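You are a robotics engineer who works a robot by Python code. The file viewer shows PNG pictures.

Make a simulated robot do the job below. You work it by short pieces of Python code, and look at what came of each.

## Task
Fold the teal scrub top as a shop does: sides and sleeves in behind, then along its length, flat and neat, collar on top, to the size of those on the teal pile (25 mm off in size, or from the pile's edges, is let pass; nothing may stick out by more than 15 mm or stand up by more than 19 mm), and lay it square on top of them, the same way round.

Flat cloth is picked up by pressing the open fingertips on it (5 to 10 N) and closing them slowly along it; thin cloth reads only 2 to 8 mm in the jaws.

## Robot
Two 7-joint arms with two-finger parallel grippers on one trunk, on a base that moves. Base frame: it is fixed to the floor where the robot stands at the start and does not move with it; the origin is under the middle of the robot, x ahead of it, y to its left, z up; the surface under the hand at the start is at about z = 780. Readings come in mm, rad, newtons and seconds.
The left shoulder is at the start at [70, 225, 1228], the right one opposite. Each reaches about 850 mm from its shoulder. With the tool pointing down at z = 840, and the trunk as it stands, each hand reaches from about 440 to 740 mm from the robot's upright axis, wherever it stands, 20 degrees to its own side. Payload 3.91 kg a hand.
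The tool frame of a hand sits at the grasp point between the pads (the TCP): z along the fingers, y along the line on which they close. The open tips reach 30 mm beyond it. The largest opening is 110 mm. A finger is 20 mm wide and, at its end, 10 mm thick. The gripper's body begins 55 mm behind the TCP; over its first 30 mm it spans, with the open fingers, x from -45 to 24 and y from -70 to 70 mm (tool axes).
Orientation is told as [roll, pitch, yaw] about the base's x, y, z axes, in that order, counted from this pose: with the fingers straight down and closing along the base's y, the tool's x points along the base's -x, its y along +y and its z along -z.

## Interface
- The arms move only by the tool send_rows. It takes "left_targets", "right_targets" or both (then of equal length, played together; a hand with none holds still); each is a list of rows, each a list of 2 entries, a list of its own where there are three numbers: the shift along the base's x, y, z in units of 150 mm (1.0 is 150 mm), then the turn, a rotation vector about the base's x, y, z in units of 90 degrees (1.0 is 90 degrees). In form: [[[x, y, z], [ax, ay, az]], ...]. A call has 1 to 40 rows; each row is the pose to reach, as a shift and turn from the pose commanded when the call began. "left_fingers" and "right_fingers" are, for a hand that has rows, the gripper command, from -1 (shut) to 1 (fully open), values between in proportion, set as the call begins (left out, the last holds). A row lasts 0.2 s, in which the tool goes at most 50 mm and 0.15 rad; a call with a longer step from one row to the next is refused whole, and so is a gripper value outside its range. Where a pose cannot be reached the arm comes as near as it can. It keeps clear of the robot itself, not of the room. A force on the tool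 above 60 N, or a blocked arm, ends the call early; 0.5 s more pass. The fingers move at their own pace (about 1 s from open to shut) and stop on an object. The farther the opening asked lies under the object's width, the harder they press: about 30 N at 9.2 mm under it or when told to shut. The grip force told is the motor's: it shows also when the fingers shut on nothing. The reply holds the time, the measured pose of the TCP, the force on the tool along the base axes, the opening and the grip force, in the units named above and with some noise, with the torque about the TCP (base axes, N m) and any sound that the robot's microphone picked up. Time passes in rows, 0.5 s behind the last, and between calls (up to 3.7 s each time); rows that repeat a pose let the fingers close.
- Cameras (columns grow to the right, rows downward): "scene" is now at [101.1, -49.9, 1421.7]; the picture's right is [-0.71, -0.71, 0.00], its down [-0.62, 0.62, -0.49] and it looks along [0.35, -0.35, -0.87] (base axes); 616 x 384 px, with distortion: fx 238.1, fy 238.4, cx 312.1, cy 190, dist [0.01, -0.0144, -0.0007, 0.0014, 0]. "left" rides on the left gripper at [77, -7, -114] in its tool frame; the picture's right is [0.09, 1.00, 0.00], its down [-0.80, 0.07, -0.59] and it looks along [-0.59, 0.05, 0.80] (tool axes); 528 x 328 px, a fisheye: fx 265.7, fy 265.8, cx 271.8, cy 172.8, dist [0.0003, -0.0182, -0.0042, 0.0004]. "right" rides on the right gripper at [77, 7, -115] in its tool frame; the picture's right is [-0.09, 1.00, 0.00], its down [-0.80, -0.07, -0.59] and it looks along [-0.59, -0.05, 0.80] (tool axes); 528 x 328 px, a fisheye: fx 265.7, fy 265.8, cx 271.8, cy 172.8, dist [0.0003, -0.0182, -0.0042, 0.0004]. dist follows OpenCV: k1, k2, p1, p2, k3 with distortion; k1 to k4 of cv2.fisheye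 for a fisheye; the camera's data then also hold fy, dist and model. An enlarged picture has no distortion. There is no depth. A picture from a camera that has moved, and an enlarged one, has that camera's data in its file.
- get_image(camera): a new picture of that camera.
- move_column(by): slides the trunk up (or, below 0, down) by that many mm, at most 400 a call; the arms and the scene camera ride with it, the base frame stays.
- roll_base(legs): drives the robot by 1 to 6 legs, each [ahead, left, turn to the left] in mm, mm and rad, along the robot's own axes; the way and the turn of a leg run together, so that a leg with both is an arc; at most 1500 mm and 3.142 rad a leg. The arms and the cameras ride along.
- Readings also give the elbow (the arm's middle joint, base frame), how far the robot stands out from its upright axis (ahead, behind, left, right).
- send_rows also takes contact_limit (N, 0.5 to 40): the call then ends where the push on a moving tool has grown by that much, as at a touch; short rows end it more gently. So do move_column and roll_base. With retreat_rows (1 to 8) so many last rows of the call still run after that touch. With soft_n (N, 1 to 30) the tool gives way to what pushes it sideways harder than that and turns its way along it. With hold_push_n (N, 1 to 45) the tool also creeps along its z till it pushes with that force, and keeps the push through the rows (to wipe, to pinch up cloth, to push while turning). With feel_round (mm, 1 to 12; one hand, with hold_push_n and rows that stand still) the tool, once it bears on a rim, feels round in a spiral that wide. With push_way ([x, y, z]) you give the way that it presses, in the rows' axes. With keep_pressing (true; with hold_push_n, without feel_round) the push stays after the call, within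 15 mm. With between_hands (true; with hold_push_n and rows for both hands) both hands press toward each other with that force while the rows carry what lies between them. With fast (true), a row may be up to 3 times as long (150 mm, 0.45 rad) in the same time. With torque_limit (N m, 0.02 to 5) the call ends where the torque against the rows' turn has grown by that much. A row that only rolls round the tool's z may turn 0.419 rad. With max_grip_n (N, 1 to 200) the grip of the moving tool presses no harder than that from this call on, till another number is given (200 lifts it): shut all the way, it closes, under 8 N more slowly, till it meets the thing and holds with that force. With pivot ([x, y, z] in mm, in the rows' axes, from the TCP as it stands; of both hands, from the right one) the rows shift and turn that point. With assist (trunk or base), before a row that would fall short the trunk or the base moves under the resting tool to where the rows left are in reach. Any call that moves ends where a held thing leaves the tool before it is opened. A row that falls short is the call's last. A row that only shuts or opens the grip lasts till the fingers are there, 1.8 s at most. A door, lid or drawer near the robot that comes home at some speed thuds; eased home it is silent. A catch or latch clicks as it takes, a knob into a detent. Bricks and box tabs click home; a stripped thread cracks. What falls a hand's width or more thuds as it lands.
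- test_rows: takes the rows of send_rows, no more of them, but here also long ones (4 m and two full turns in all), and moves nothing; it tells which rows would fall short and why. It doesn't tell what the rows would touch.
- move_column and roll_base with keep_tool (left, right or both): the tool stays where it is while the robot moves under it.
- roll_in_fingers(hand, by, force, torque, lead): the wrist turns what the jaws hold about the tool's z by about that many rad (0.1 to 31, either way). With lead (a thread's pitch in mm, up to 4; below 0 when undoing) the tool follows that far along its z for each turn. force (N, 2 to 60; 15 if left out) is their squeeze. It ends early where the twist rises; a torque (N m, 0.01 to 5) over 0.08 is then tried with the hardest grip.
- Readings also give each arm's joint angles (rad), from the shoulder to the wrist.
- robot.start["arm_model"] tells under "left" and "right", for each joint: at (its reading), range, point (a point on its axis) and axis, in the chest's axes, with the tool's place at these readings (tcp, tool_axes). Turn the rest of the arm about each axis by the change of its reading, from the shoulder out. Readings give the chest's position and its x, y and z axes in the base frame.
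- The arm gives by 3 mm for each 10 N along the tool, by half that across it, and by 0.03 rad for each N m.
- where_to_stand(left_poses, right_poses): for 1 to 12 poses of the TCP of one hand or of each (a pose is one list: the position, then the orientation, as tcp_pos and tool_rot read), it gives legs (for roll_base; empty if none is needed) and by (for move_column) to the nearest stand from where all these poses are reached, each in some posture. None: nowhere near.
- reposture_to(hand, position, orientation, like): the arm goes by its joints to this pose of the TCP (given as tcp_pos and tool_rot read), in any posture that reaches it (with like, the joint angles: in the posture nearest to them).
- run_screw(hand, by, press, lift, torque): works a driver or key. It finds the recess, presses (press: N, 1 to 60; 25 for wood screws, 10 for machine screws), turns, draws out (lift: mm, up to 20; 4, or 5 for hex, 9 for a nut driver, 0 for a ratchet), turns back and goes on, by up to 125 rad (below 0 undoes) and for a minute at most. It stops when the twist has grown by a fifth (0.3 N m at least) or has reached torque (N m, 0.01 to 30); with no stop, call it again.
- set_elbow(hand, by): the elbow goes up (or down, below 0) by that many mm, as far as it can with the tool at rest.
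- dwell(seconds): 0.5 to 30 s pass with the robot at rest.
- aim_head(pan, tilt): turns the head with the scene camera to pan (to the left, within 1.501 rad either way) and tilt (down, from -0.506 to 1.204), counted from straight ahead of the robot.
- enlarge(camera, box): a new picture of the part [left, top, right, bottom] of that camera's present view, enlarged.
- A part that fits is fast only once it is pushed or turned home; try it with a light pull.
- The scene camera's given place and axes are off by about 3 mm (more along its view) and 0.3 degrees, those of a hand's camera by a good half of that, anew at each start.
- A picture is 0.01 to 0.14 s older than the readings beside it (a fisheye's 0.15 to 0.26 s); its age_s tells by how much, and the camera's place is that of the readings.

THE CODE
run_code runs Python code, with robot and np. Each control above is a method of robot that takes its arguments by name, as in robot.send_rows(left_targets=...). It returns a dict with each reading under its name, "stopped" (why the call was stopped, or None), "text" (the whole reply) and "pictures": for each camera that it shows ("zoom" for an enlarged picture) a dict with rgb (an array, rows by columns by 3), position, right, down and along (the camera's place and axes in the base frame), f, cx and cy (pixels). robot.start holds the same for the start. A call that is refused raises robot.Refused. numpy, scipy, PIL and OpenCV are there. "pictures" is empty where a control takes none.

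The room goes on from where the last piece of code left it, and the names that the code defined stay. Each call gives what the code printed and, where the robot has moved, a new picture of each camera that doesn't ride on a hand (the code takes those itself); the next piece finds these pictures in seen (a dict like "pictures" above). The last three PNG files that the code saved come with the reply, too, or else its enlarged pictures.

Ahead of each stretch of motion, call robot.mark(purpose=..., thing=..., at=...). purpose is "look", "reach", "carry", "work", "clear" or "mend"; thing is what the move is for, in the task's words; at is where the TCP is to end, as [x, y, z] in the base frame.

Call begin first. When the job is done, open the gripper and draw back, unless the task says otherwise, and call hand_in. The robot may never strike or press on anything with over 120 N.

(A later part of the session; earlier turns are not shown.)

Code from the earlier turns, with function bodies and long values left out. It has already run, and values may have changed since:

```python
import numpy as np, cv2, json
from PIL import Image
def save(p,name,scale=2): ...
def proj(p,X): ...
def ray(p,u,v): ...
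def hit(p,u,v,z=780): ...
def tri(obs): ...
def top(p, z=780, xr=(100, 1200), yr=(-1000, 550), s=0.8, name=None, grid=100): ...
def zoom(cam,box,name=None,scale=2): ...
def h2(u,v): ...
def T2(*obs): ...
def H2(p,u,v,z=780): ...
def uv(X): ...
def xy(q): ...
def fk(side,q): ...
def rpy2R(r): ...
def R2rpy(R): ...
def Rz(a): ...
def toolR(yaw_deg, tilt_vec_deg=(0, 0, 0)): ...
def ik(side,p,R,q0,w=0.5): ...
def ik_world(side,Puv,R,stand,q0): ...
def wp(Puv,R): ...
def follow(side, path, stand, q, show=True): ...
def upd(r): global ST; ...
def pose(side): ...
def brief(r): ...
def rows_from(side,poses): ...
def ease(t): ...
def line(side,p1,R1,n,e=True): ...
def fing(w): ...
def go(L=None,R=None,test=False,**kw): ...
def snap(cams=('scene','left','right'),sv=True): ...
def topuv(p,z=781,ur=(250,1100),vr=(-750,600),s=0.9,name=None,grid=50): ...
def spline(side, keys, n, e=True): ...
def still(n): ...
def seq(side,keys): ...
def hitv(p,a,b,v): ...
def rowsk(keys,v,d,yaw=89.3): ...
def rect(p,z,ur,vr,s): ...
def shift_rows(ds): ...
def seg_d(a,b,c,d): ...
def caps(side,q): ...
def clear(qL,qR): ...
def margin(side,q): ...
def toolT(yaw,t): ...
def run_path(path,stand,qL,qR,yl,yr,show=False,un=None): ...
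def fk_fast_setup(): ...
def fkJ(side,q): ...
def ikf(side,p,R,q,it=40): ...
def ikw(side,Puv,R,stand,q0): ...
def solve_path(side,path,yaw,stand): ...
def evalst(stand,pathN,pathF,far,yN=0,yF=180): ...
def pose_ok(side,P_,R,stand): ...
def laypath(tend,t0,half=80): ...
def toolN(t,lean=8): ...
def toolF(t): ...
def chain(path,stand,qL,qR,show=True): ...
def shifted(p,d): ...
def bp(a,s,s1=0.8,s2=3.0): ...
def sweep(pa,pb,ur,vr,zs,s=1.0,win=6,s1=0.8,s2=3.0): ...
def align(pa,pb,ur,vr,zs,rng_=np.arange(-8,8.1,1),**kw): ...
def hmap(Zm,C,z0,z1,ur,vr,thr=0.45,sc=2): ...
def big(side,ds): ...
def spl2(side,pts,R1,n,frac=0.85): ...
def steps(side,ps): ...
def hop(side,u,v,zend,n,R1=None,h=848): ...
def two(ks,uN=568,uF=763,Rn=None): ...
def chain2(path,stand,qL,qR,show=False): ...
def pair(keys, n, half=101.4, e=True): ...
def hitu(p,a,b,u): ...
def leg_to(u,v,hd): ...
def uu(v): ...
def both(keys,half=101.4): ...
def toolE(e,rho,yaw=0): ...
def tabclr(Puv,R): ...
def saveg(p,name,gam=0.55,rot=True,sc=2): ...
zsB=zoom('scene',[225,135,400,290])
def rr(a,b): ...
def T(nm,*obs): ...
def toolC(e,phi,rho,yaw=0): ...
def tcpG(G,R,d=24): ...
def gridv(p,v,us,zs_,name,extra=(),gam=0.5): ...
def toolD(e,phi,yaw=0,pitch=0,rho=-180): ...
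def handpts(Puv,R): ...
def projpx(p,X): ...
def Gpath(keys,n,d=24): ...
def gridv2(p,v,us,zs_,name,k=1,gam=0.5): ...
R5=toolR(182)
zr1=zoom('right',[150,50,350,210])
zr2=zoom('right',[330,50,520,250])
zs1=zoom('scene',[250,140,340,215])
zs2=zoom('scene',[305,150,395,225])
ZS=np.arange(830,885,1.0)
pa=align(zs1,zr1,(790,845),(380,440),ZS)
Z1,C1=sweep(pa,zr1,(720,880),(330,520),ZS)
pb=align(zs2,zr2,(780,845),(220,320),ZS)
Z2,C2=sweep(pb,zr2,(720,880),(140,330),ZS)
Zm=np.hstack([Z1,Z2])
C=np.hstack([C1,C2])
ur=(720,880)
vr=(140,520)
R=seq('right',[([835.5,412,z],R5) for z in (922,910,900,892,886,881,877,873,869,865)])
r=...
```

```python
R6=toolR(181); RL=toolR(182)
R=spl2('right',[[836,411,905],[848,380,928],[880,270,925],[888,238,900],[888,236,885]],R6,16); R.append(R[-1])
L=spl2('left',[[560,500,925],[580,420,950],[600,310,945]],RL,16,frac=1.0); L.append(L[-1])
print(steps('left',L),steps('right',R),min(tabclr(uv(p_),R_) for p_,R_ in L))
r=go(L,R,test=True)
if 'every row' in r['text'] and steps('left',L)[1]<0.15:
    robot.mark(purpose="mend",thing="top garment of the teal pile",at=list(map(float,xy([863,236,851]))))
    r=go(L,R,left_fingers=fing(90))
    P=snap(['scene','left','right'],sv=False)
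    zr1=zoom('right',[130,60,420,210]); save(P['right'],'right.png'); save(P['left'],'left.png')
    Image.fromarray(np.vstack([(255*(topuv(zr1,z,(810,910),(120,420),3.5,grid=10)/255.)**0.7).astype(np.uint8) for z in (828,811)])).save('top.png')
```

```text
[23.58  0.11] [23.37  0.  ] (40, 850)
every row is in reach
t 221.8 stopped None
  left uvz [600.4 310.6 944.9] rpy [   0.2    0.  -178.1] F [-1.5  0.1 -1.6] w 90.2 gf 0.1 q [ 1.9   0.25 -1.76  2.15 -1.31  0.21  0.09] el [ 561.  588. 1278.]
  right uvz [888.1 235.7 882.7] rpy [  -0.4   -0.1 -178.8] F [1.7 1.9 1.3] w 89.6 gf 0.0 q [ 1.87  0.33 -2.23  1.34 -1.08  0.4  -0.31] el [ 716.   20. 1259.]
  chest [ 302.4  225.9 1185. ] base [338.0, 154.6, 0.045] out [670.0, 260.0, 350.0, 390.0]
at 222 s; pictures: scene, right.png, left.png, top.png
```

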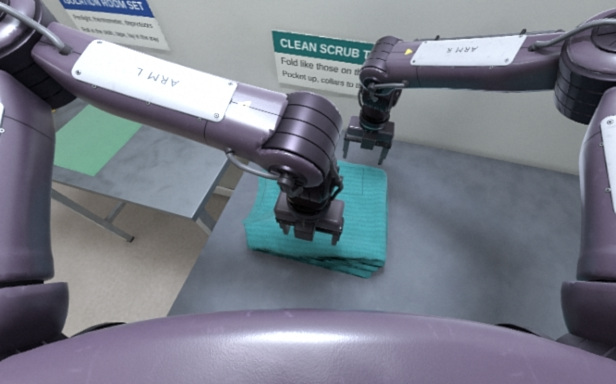

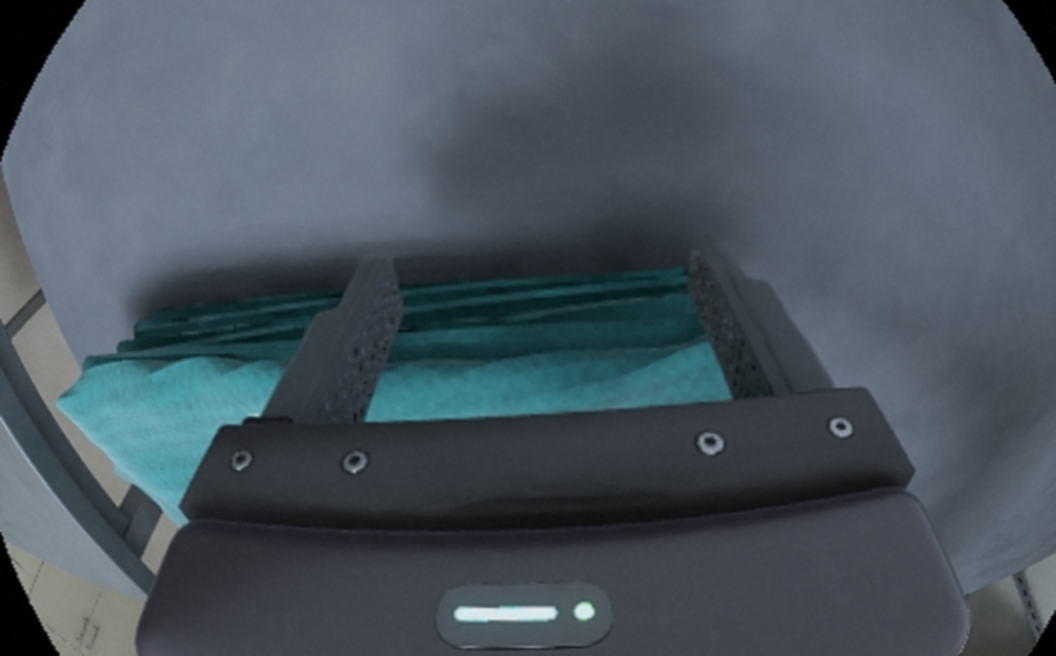

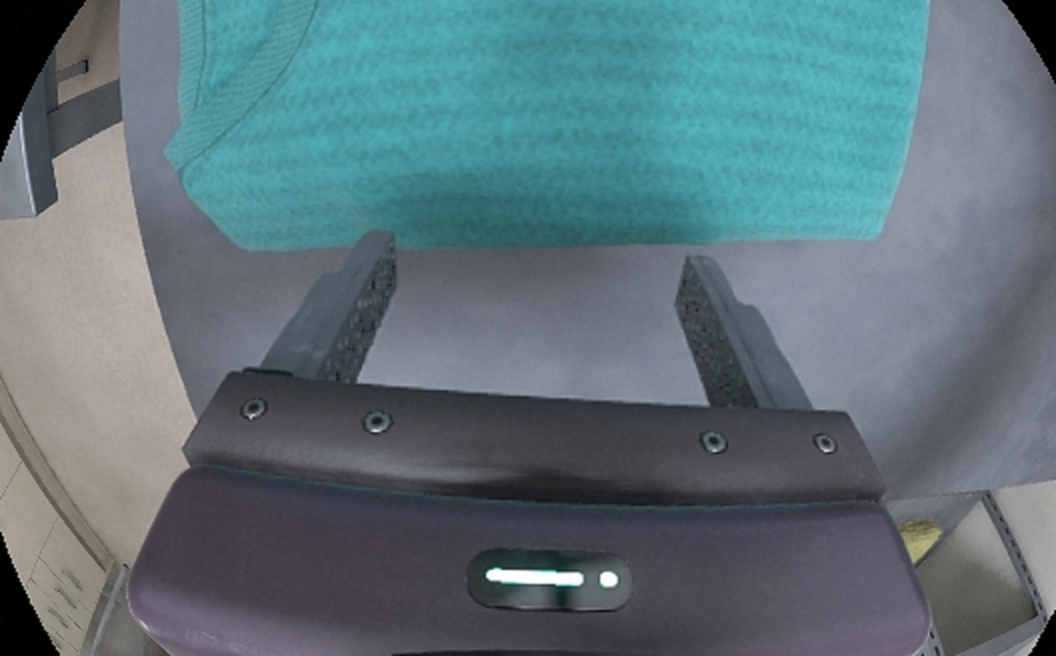

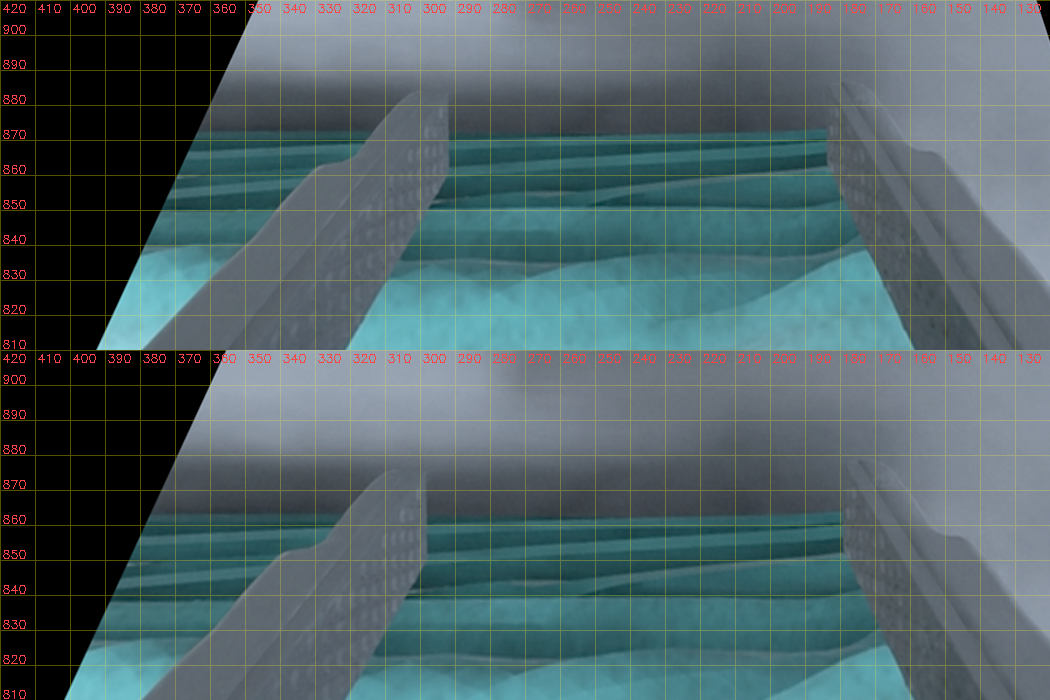

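```python
pts=[[888,236,872],[887.5,236,860],[886,236,853],[882,236,852],[877,236,852],[872,236,852],[867,236,852],[863,236,852],[863,236,852]]
R=seq('right',[(k,R6) for k in pts]); r=go(None,R,test=True)
if 'every row' in r['text']:
    r=go(None,R,contact_limit=10)
    P=snap(['scene','left','right'],sv=False); zsH=zoom('scene',[225,135,400,290])
    a=topuv(zsB,820,(520,900),(110,560),1.6); b=topuv(zsH,820,(520,900),(110,560),1.6)
    Image.fromarray(np.hstack([a,b])).save('top.png'); save(P['right'],'right.png'); zsD=zoom('scene',[300,235,400,290]); saveg(zsD,'zs.png',0.7,False)
```

```text
every row is in reach
t 224.3 stopped None
  left uvz [600.5 310.2 944.9] rpy [   0.1   -0.  -178.1] F [-1.8  1.  -2.7] w 90.2 gf 0.2 q [ 1.9   0.25 -1.76  2.15 -1.31  0.21  0.1 ] el [ 562.  589. 1278.]
  right uvz [863.1 236.1 852.7] rpy [   0.1    0.2 -179.1] F [ 3.5 -0.1  1.5] w 89.4 gf 0.0 q [ 1.79  0.37 -2.16  1.41 -1.09  0.27 -0.27] el [ 720.   10. 1237.]
  chest [ 302.6  225.3 1185.1] base [338.0, 154.6, 0.045] out [650.0, 260.0, 350.0, 400.0]
at 224 s; pictures: scene, top.png, right.png, zs.png
```

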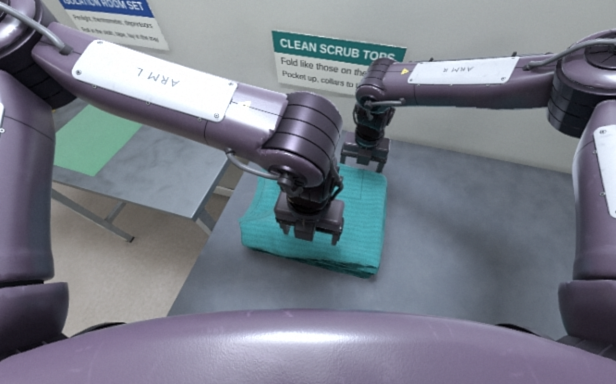

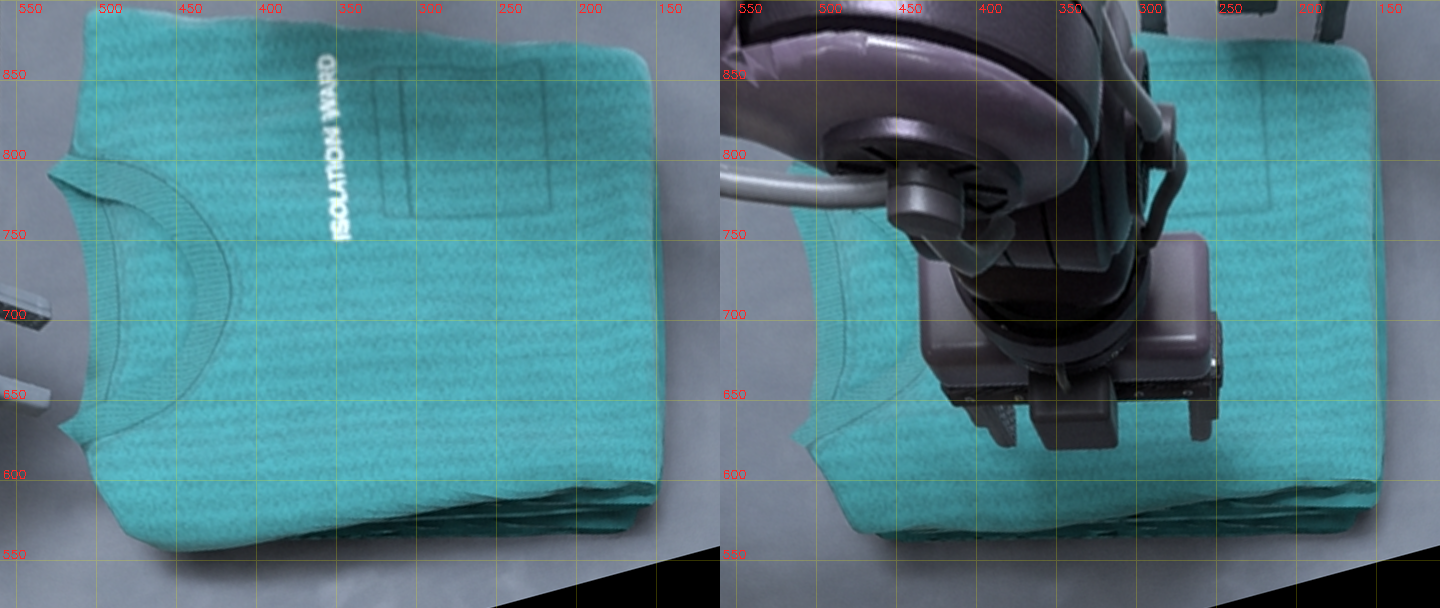

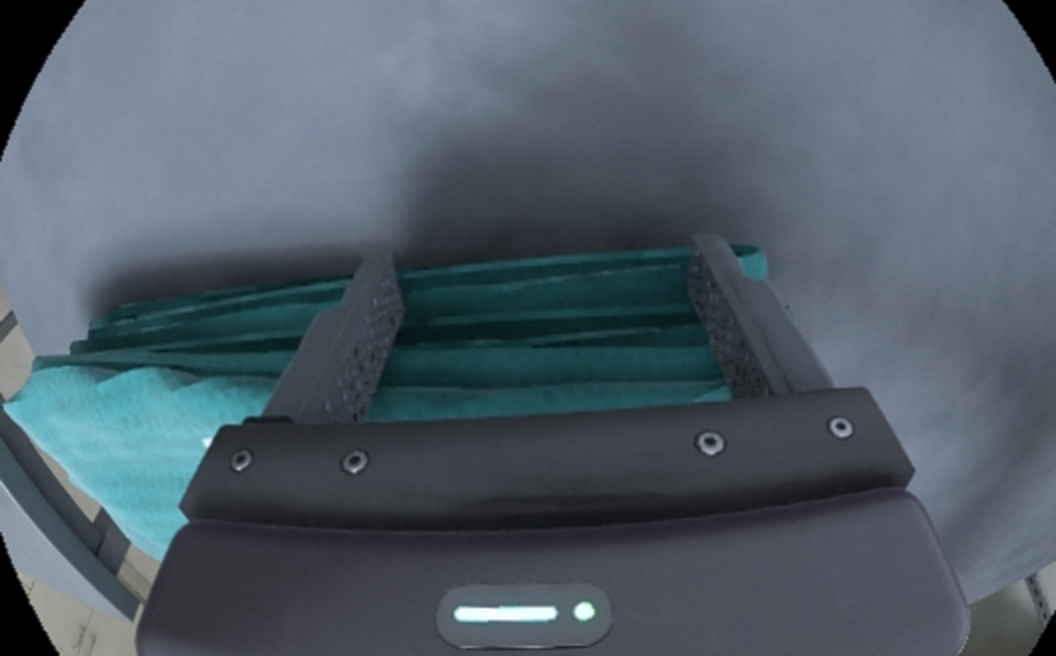

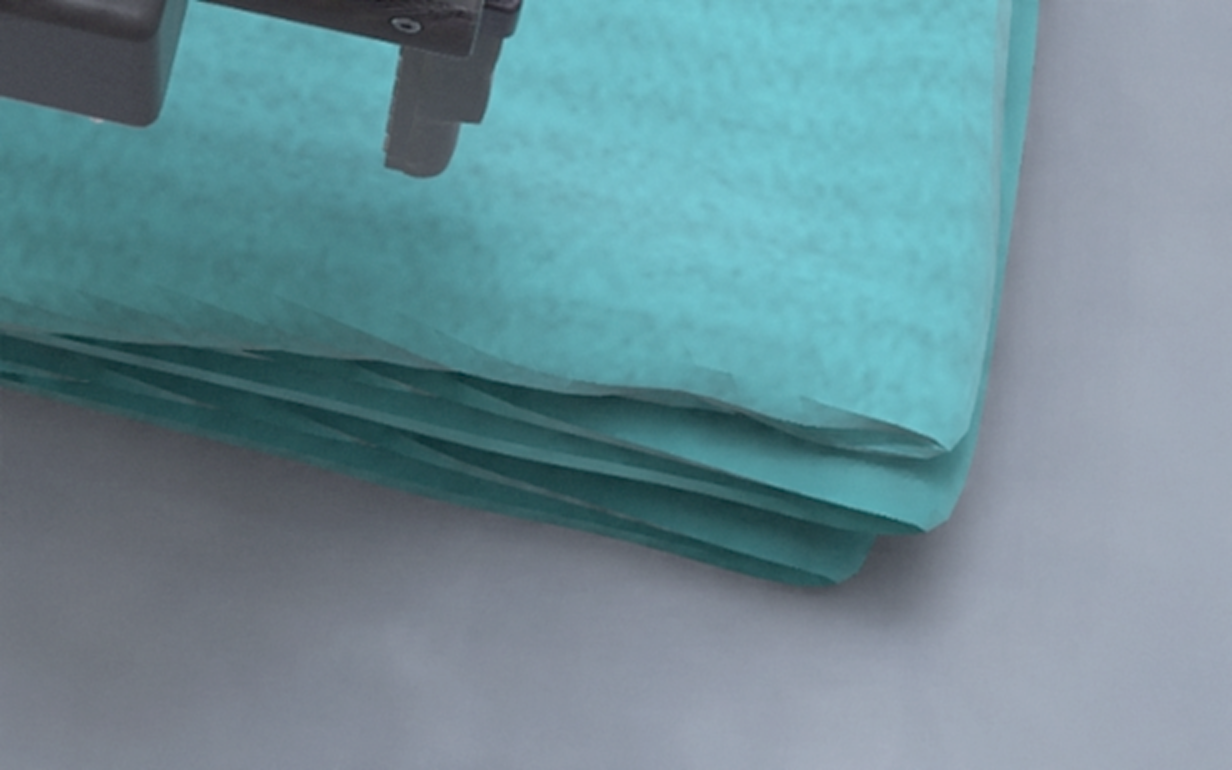

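```python
zr1=zoom('right',[0,140,150,270]); saveg(zr1,'zr.png',0.7,False)
zl1=zoom('left',[70,0,270,140]); zl2=zoom('left',[270,0,470,140])
zs1=zoom('scene',[235,190,325,275]); zs2=zoom('scene',[305,200,395,280])
ZS=np.arange(830,885,1.0)
pa=align(zs1,zl1,(580,610),(400,450),ZS)
Z1,C1=sweep(pa,zl1,(550,700),(310,520),ZS)
pb=align(zs2,zl2,(600,660),(170,230),ZS)
Z2,C2=sweep(pb,zl2,(550,700),(140,310),ZS)
Zm=np.hstack([Z1,Z2]); C=np.hstack([C1,C2]); ur=(550,700); vr=(140,520)
Image.fromarray(hmap(Zm,C,840,875,ur,vr,sc=3)).save('top.png')
for u in (680,660,640,620,605,595,585,575):
    print(u,[ (int(Zm[ur[1]-u,vr[1]-v]) if C[ur[1]-u,vr[1]-v]>0.45 else 0) for v in (480,460,440,420,400,380,350,320,290,260,230,200,180,165)])
for u in (835,845,855): 
    o,d=ray(P['right'],*h2(5,406)); o=uv(o); d=uv(d); print('corner',(o+d*(u-o[0])/d[0]).round())
```

```text
perp 3.0 [0.46 0.46 0.46 0.47 0.47 0.47 0.47 0.45 0.44 0.48 0.59 0.64 0.54 0.43 0.42 0.43 0.47] parallax/mm 0.7652253473270174
perp 2.0 [0.49 0.5  0.48 0.47 0.47 0.5  0.46 0.45 0.45 0.57 0.76 0.64 0.45 0.42 0.44 0.5  0.52] parallax/mm 0.7980904471716199
680 [846, 848, 0, 0, 0, 0, 0, 0, 0, 0, 847, 849, 854, 854]
660 [847, 848, 851, 0, 0, 0, 0, 0, 864, 0, 850, 850, 854, 856]
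640 [851, 854, 859, 0, 0, 0, 0, 0, 0, 0, 850, 851, 854, 856]
620 [860, 862, 865, 868, 0, 0, 0, 0, 854, 0, 855, 856, 856, 0]
605 [862, 863, 866, 867, 869, 0, 0, 0, 858, 862, 862, 861, 858, 0]
595 [862, 863, 865, 865, 0, 0, 844, 0, 861, 862, 863, 861, 0, 0]
585 [0, 860, 0, 860, 0, 0, 857, 861, 862, 0, 0, 830, 0, 0]
575 [0, 0, 0, 0, 845, 0, 856, 0, 0, 845, 0, 0, 0, 0]
corner [835. 532. 849.]
corner [845. 504. 861.]
corner [855. 475. 872.]
at 224 s; pictures: zr.png, top.png
```

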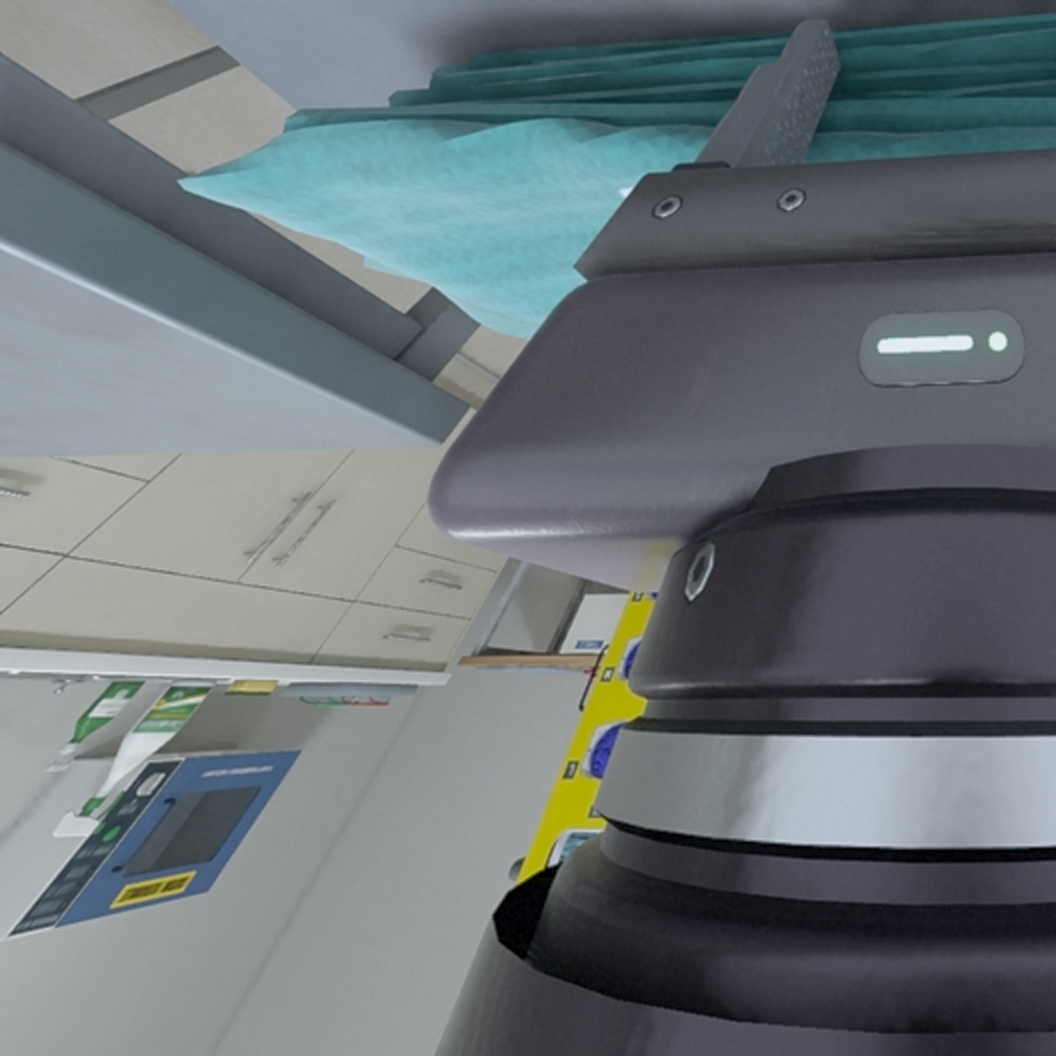

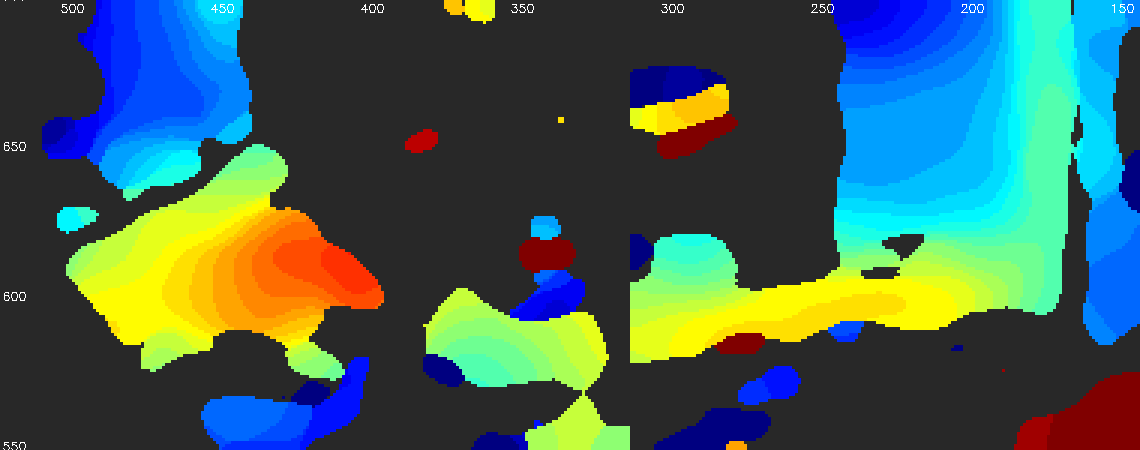

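```python
RA=toolR(170); RB=toolR(181)
n=14
R=spl2('right',[[869,237,858],[872,250,905],[858,340,925],[846,410,918],[845,417,900]],RB,n)
L=spl2('left',[[600,335,940],[599.5,358,922],[599,360,902]],RA,n)
zz=[892,886,881,878,876,876,876,876]
L+=seq('left',[([599,360,z+1],RA) for z in zz]); R+=seq('right',[([845,417,z-0.5],RB) for z in zz])
print(steps('left',L),steps('right',R)); r=go(L,R,test=True)
if 'every row' in r['text']:
    robot.mark(purpose="work",thing="teal scrub top",at=list(map(float,xy([845,417,876]))))
    r=go(L,R)
    P=snap(['left','right'])
```

```text
[9.   0.02] [29.54  0.  ]
every row is in reach
t 228.9 stopped None
  left uvz [598.6 360.9 878.8] rpy [ -0.3   0.4 170. ] F [-0.1  2.2  7.2] w 90.1 gf 0.1 q [ 1.89  0.34 -2.03  2.18 -1.13  0.04 -0.22] el [ 551.  613. 1268.]
  right uvz [844.1 418.9 878. ] rpy [   0.1    0.1 -179.1] F [-0.8  1.5  6.9] w 89.6 gf 0.0 q [ 1.7  -0.22 -2.14  0.8  -1.21  0.5  -0.24] el [ 680.  181. 1214.]
  chest [ 300.9  226.6 1186. ] base [338.0, 154.7, 0.045] out [680.0, 260.0, 380.0, 290.0]
at 230 s; pictures: scene, left.png, right.png
```

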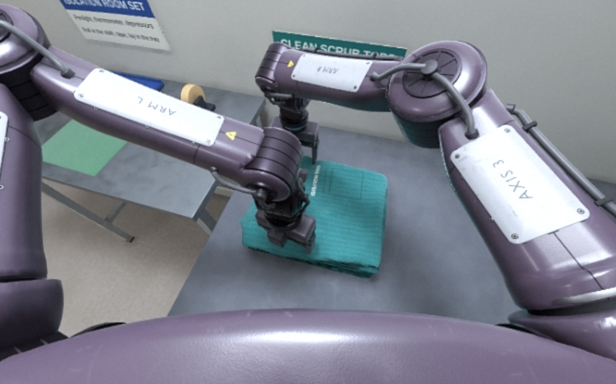

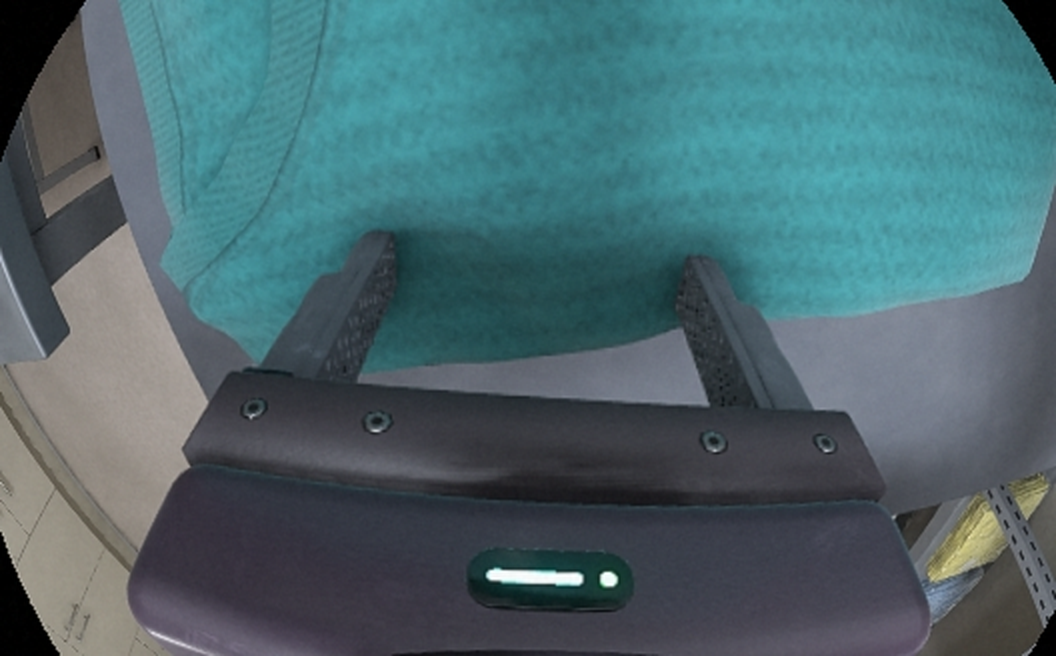

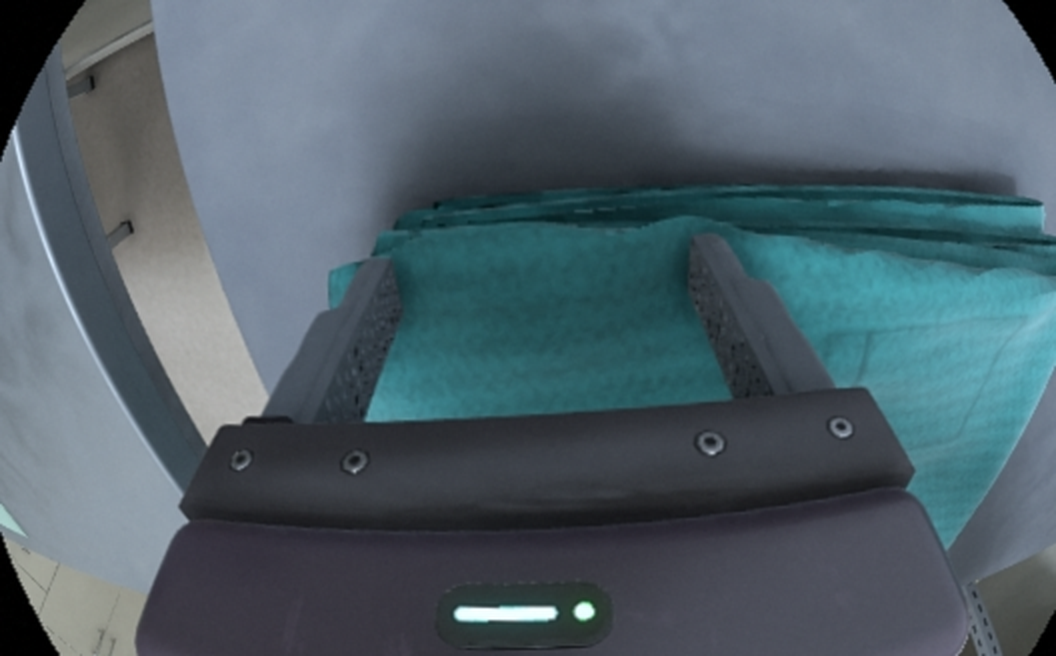

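```python
RA=toolR(184); RB=toolR(180)
n=10
L=spl2('left',[[598.5,359,903],[597,330,918],[595,268,918],[595,243,900]],RA,n)
R=spl2('right',[[844,417,903],[841,380,920],[835,295,920],[833,265,900]],RB,n)
zz=[891,884,879,876,875,875,875]
L+=seq('left',[([595,242,z],RA) for z in zz]); R+=seq('right',[([833,264,z],RB) for z in zz])
print(steps('left',L),steps('right',R)); r=go(L,R,test=True)
if 'every row' in r['text']:
    robot.mark(purpose="work",thing="teal scrub top",at=list(map(float,xy([833,264,876]))))
    r=go(L,R,left_fingers=fing(62),right_fingers=fing(74))
    P=snap(['scene','left','right'])
```

```text
[23.09  0.04] [29.04  0.  ]
every row is in reach
t 235.6 stopped None
  left uvz [594.7 240.7 877.4] rpy [   0.3   -0.1 -176.2] F [-1.1  0.8 11.8] w 62.1 gf 0.1 q [ 1.81 -0.04 -1.9   1.97 -1.16  0.09  0.22] el [ 595.  507. 1252.]
  right uvz [833. 262. 877.] rpy [   0.    -0.2 -179.7] F [ 0.3  0.6 13.4] w 73.5 gf 0.0 q [ 1.81  0.35 -2.09  1.48 -1.16  0.26 -0.18] el [ 718.   17. 1246.]
  chest [ 300.   225.  1186.5] base [338.0, 154.6, 0.045] out [630.0, 260.0, 280.0, 390.0]
at 236 s; pictures: scene, scene.png, left.png, right.png
```

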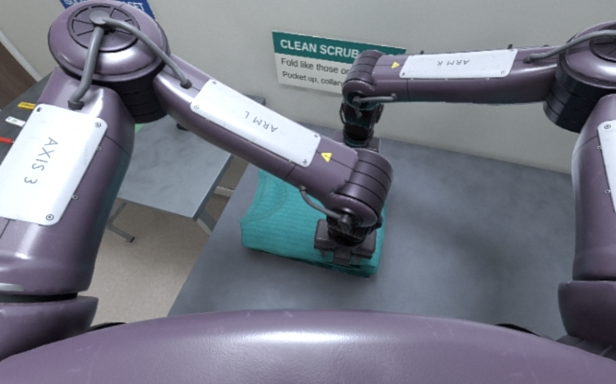

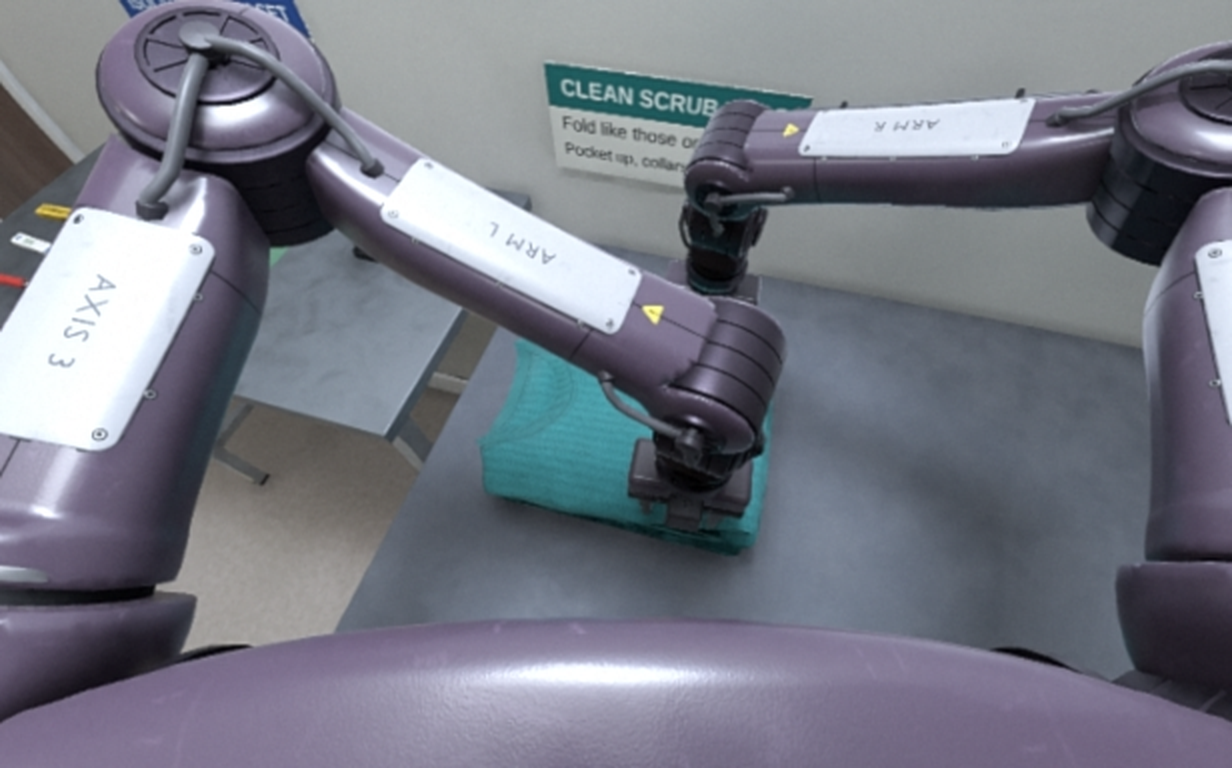

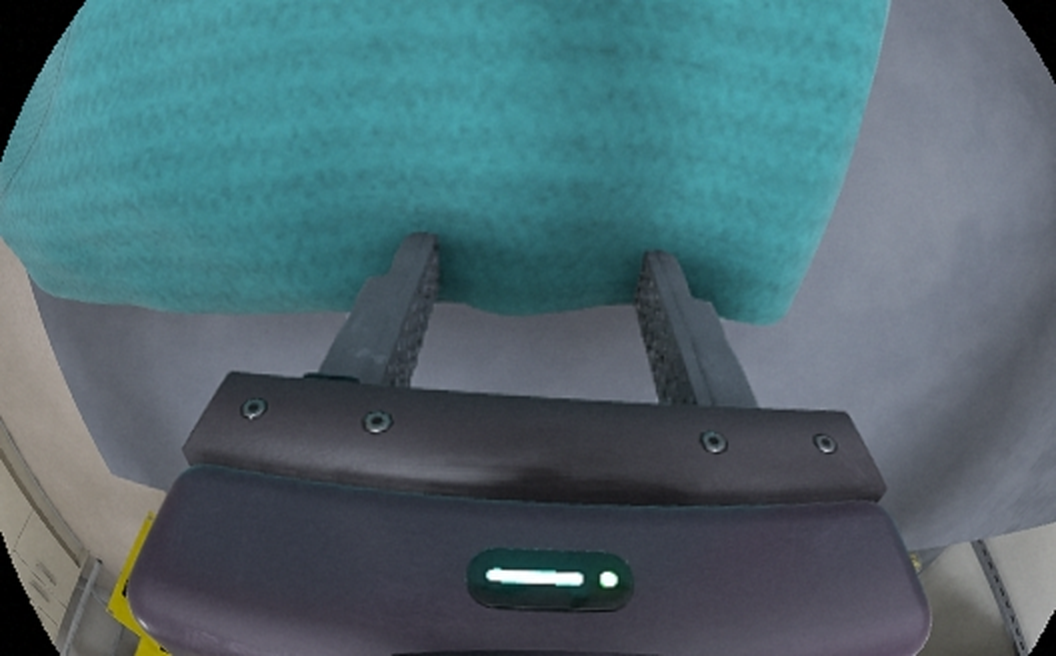

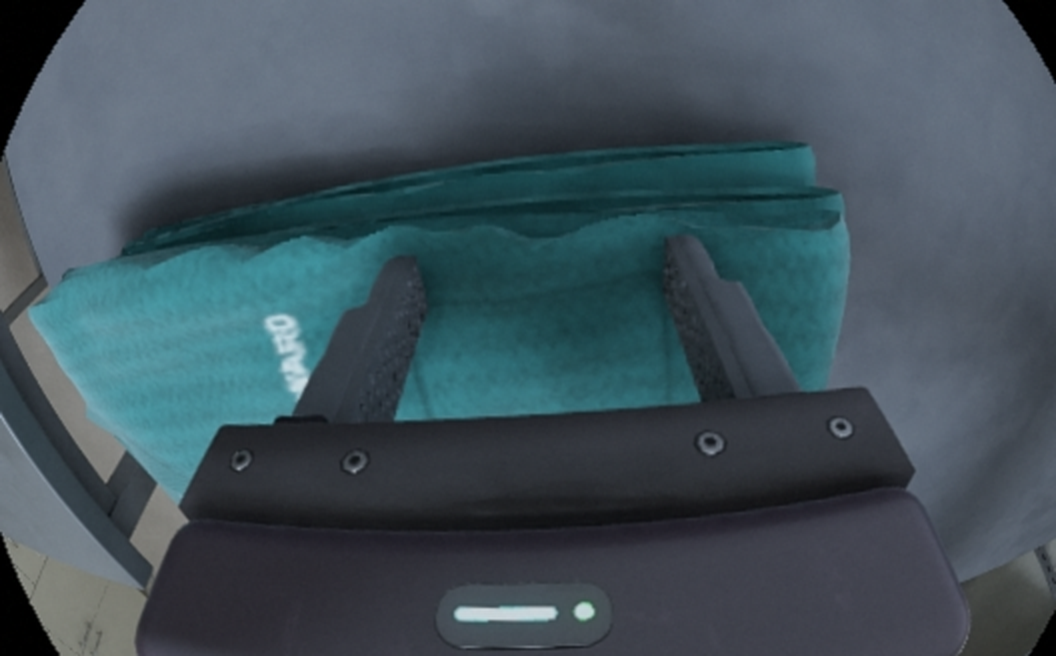

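```python
RA=toolR(184); RB=toolR(180)
n=14
L=spl2('left',[[595,243,915],[605,330,975],[630,500,1000],[640,570,1000]],RA,n); L.append(L[-1])
R=spl2('right',[[833,264,915],[828,285,970],[820,310,1000]],RB,n); R.append(R[-1])
print(steps('left',L),steps('right',R)); r=go(L,R,test=True)
if 'every row' in r['text']:
    robot.mark(purpose="clear",thing="teal scrub top",at=list(map(float,xy([820,310,1000]))))
    r=go(L,R,left_fingers=1,right_fingers=1)
    P=snap(['scene','left','right'],sv=False); zsI=zoom('scene',[225,135,400,290])
    topuv(zsI,852,(520,900),(110,560),2.4,'top.png'); save(P['right'],'right.png'); save(P['left'],'left.png')
```

```text
[41.91  0.  ] [14.98  0.  ]
every row is in reach
t 239.7 stopped None
  left uvz [640.8 570.1 995.7] rpy [   0.1   -0.5 -175.9] F [ 0.  -0.2 -0.9] w 110.0 gf 0.1 q [ 2.32  0.9  -2.22  2.07 -1.34  0.38 -0.7 ] el [ 394.  718. 1312.]
  right uvz [820.8 310.7 994.7] rpy [  0.1  -0.2 179.8] F [ 0.7 -0.1  0.7] w 110.0 gf 0.1 q [ 2.09  0.21 -2.09  1.48 -1.22  0.54 -0.08] el [ 689.   50. 1324.]
  chest [ 301.8  227.2 1184.8] base [338.0, 154.7, 0.045] out [630.0, 260.0, 530.0, 350.0]
at 240 s; pictures: scene, top.png, right.png, left.png
```

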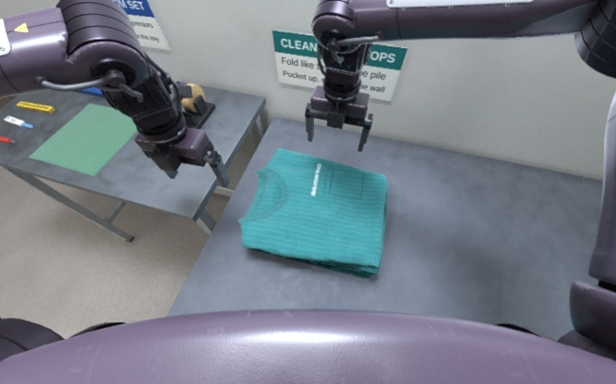

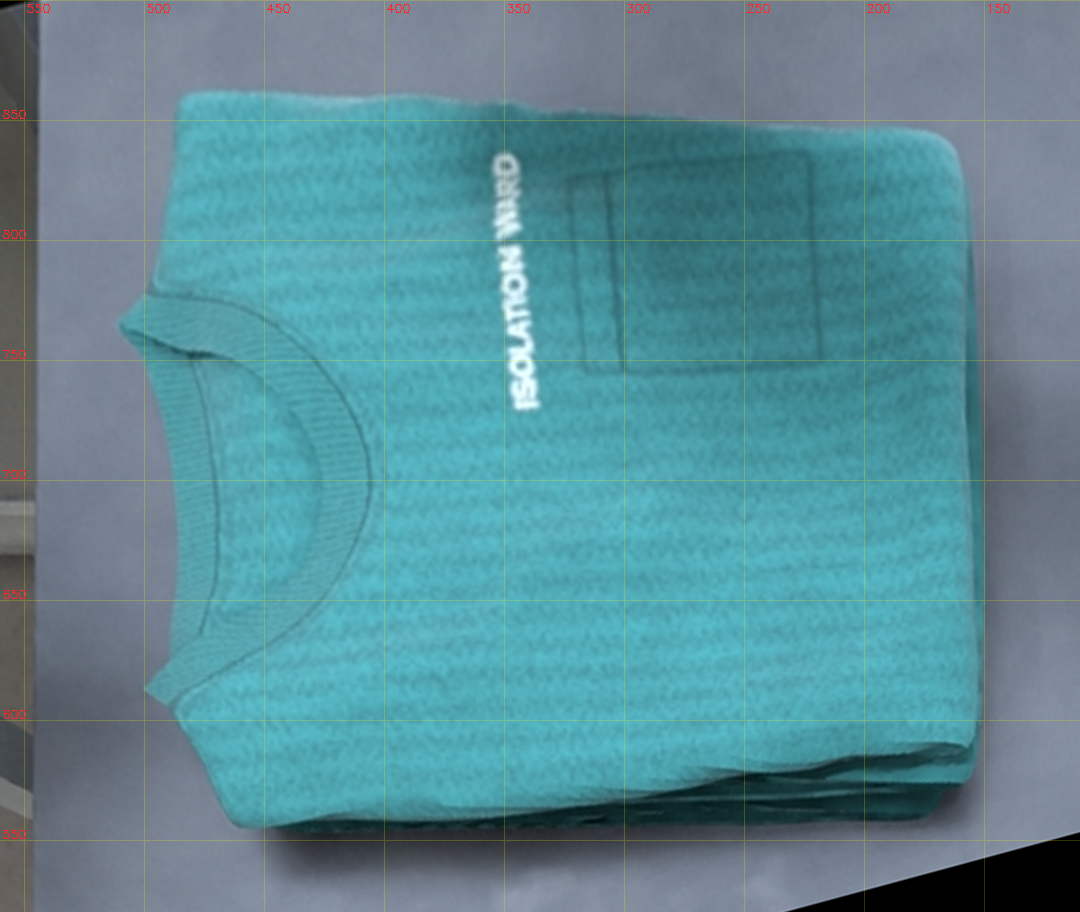

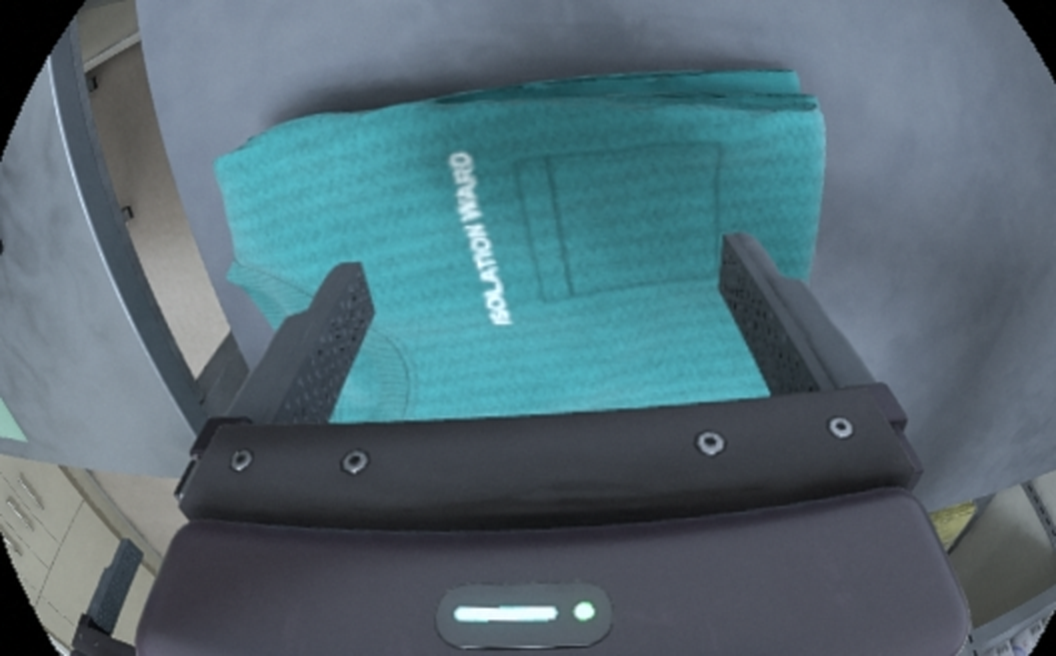

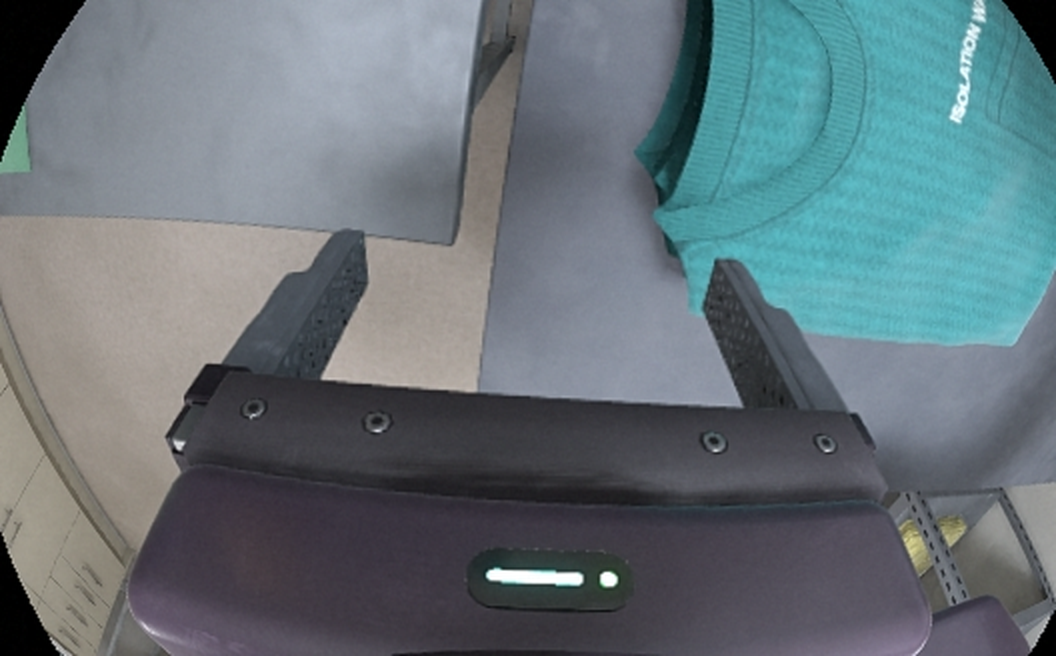

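```python
zrA=zoom('right',[100,30,290,210]); zrB=zoom('right',[250,25,425,200]); zlA=zoom('left',[310,0,460,170]); zlB=zoom('left',[400,20,528,180])
sA=zoom('scene',[250,140,340,215]); sB=zoom('scene',[305,150,395,225]); sC=zoom('scene',[235,190,325,270]); sD=zoom('scene',[305,200,395,280])
ZS=np.arange(832,882,1.0); ur=(545,875); vr=(140,525)
Zs=[];Cs=[]
for s_,h_,ua,va in ((sA,zrA,(740,830),(380,450)),(sB,zrB,(760,830),(200,310)),(sC,zlA,(610,690),(380,460)),(sD,zlB,(600,670),(200,310))):
    pa=align(s_,h_,ua,va,ZS,rng_=np.arange(-5,5.1,1)); Z_,C_=sweep(pa,h_,ur,vr,ZS); Zs.append(Z_); Cs.append(C_)
ims=[hmap(Z_,C_,840,872,ur,vr,thr=0.55,sc=1.7) for Z_,C_ in zip(Zs,Cs)]
Image.fromarray(np.vstack([np.hstack(ims[:2]),np.hstack(ims[2:])])).save('top.png')
Cs=np.array(Cs); Zs=np.array(Zs); k=Cs.argmax(0); Zm=np.take_along_axis(Zs,k[None],0)[0]; C=Cs.max(0)
print('   ',[v for v in (480,460,440,420,400,380,350,320,290,260,230,200,170)])
for u in (848,835,820,800,770,740,710,680,650,625,610,595,580):
    print(u,[ (int(Zm[ur[1]-u,vr[1]-v]) if C[ur[1]-u,vr[1]-v]>0.55 else 0) for v in (480,460,440,420,400,380,350,320,290,260,230,200,170)])
save(zrA,'zr.png'); save(zlA,'zl.png')
```

```text
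perp 4.0 [0.43 0.43 0.42 0.43 0.44 0.45 0.45 0.44 0.49 0.58 0.56] parallax/mm 1.156725549851096
perp 1.0 [0.4  0.41 0.4  0.38 0.41 0.59 0.73 0.65 0.51 0.4  0.36] parallax/mm 1.1418555478094587
perp 1.0 [0.42 0.43 0.44 0.43 0.41 0.49 0.61 0.58 0.46 0.41 0.44] parallax/mm 1.1847734401847376
perp 1.0 [0.51 0.47 0.48 0.49 0.48 0.62 0.73 0.6  0.5  0.53 0.53] parallax/mm 1.4848419257704166
    [480, 460, 440, 420, 400, 380, 350, 320, 290, 260, 230, 200, 170]
848 [0, 0, 0, 0, 0, 0, 860, 0, 0, 0, 0, 0, 0]
835 [0, 844, 858, 859, 858, 856, 858, 0, 859, 860, 0, 0, 0]
820 [0, 857, 857, 856, 855, 854, 857, 856, 859, 0, 0, 0, 0]
800 [0, 0, 855, 854, 854, 844, 860, 870, 857, 853, 852, 853, 0]
770 [0, 0, 0, 0, 858, 856, 855, 877, 853, 852, 852, 0, 0]
740 [0, 0, 0, 0, 859, 859, 858, 857, 854, 852, 852, 0, 0]
710 [0, 0, 0, 850, 850, 853, 851, 854, 851, 850, 847, 847, 0]
680 [842, 843, 0, 0, 856, 853, 853, 0, 856, 851, 848, 850, 0]
650 [0, 844, 848, 851, 855, 855, 858, 854, 852, 850, 851, 851, 0]
625 [854, 858, 863, 867, 871, 862, 839, 855, 852, 852, 861, 0, 0]
610 [853, 0, 860, 862, 863, 862, 861, 857, 854, 0, 873, 0, 0]
595 [845, 0, 0, 0, 0, 857, 857, 857, 856, 860, 0, 851, 0]
580 [0, 0, 0, 0, 0, 855, 855, 0, 848, 850, 868, 869, 854]
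at 240 s; pictures: top.png, zr.png, zl.png
```

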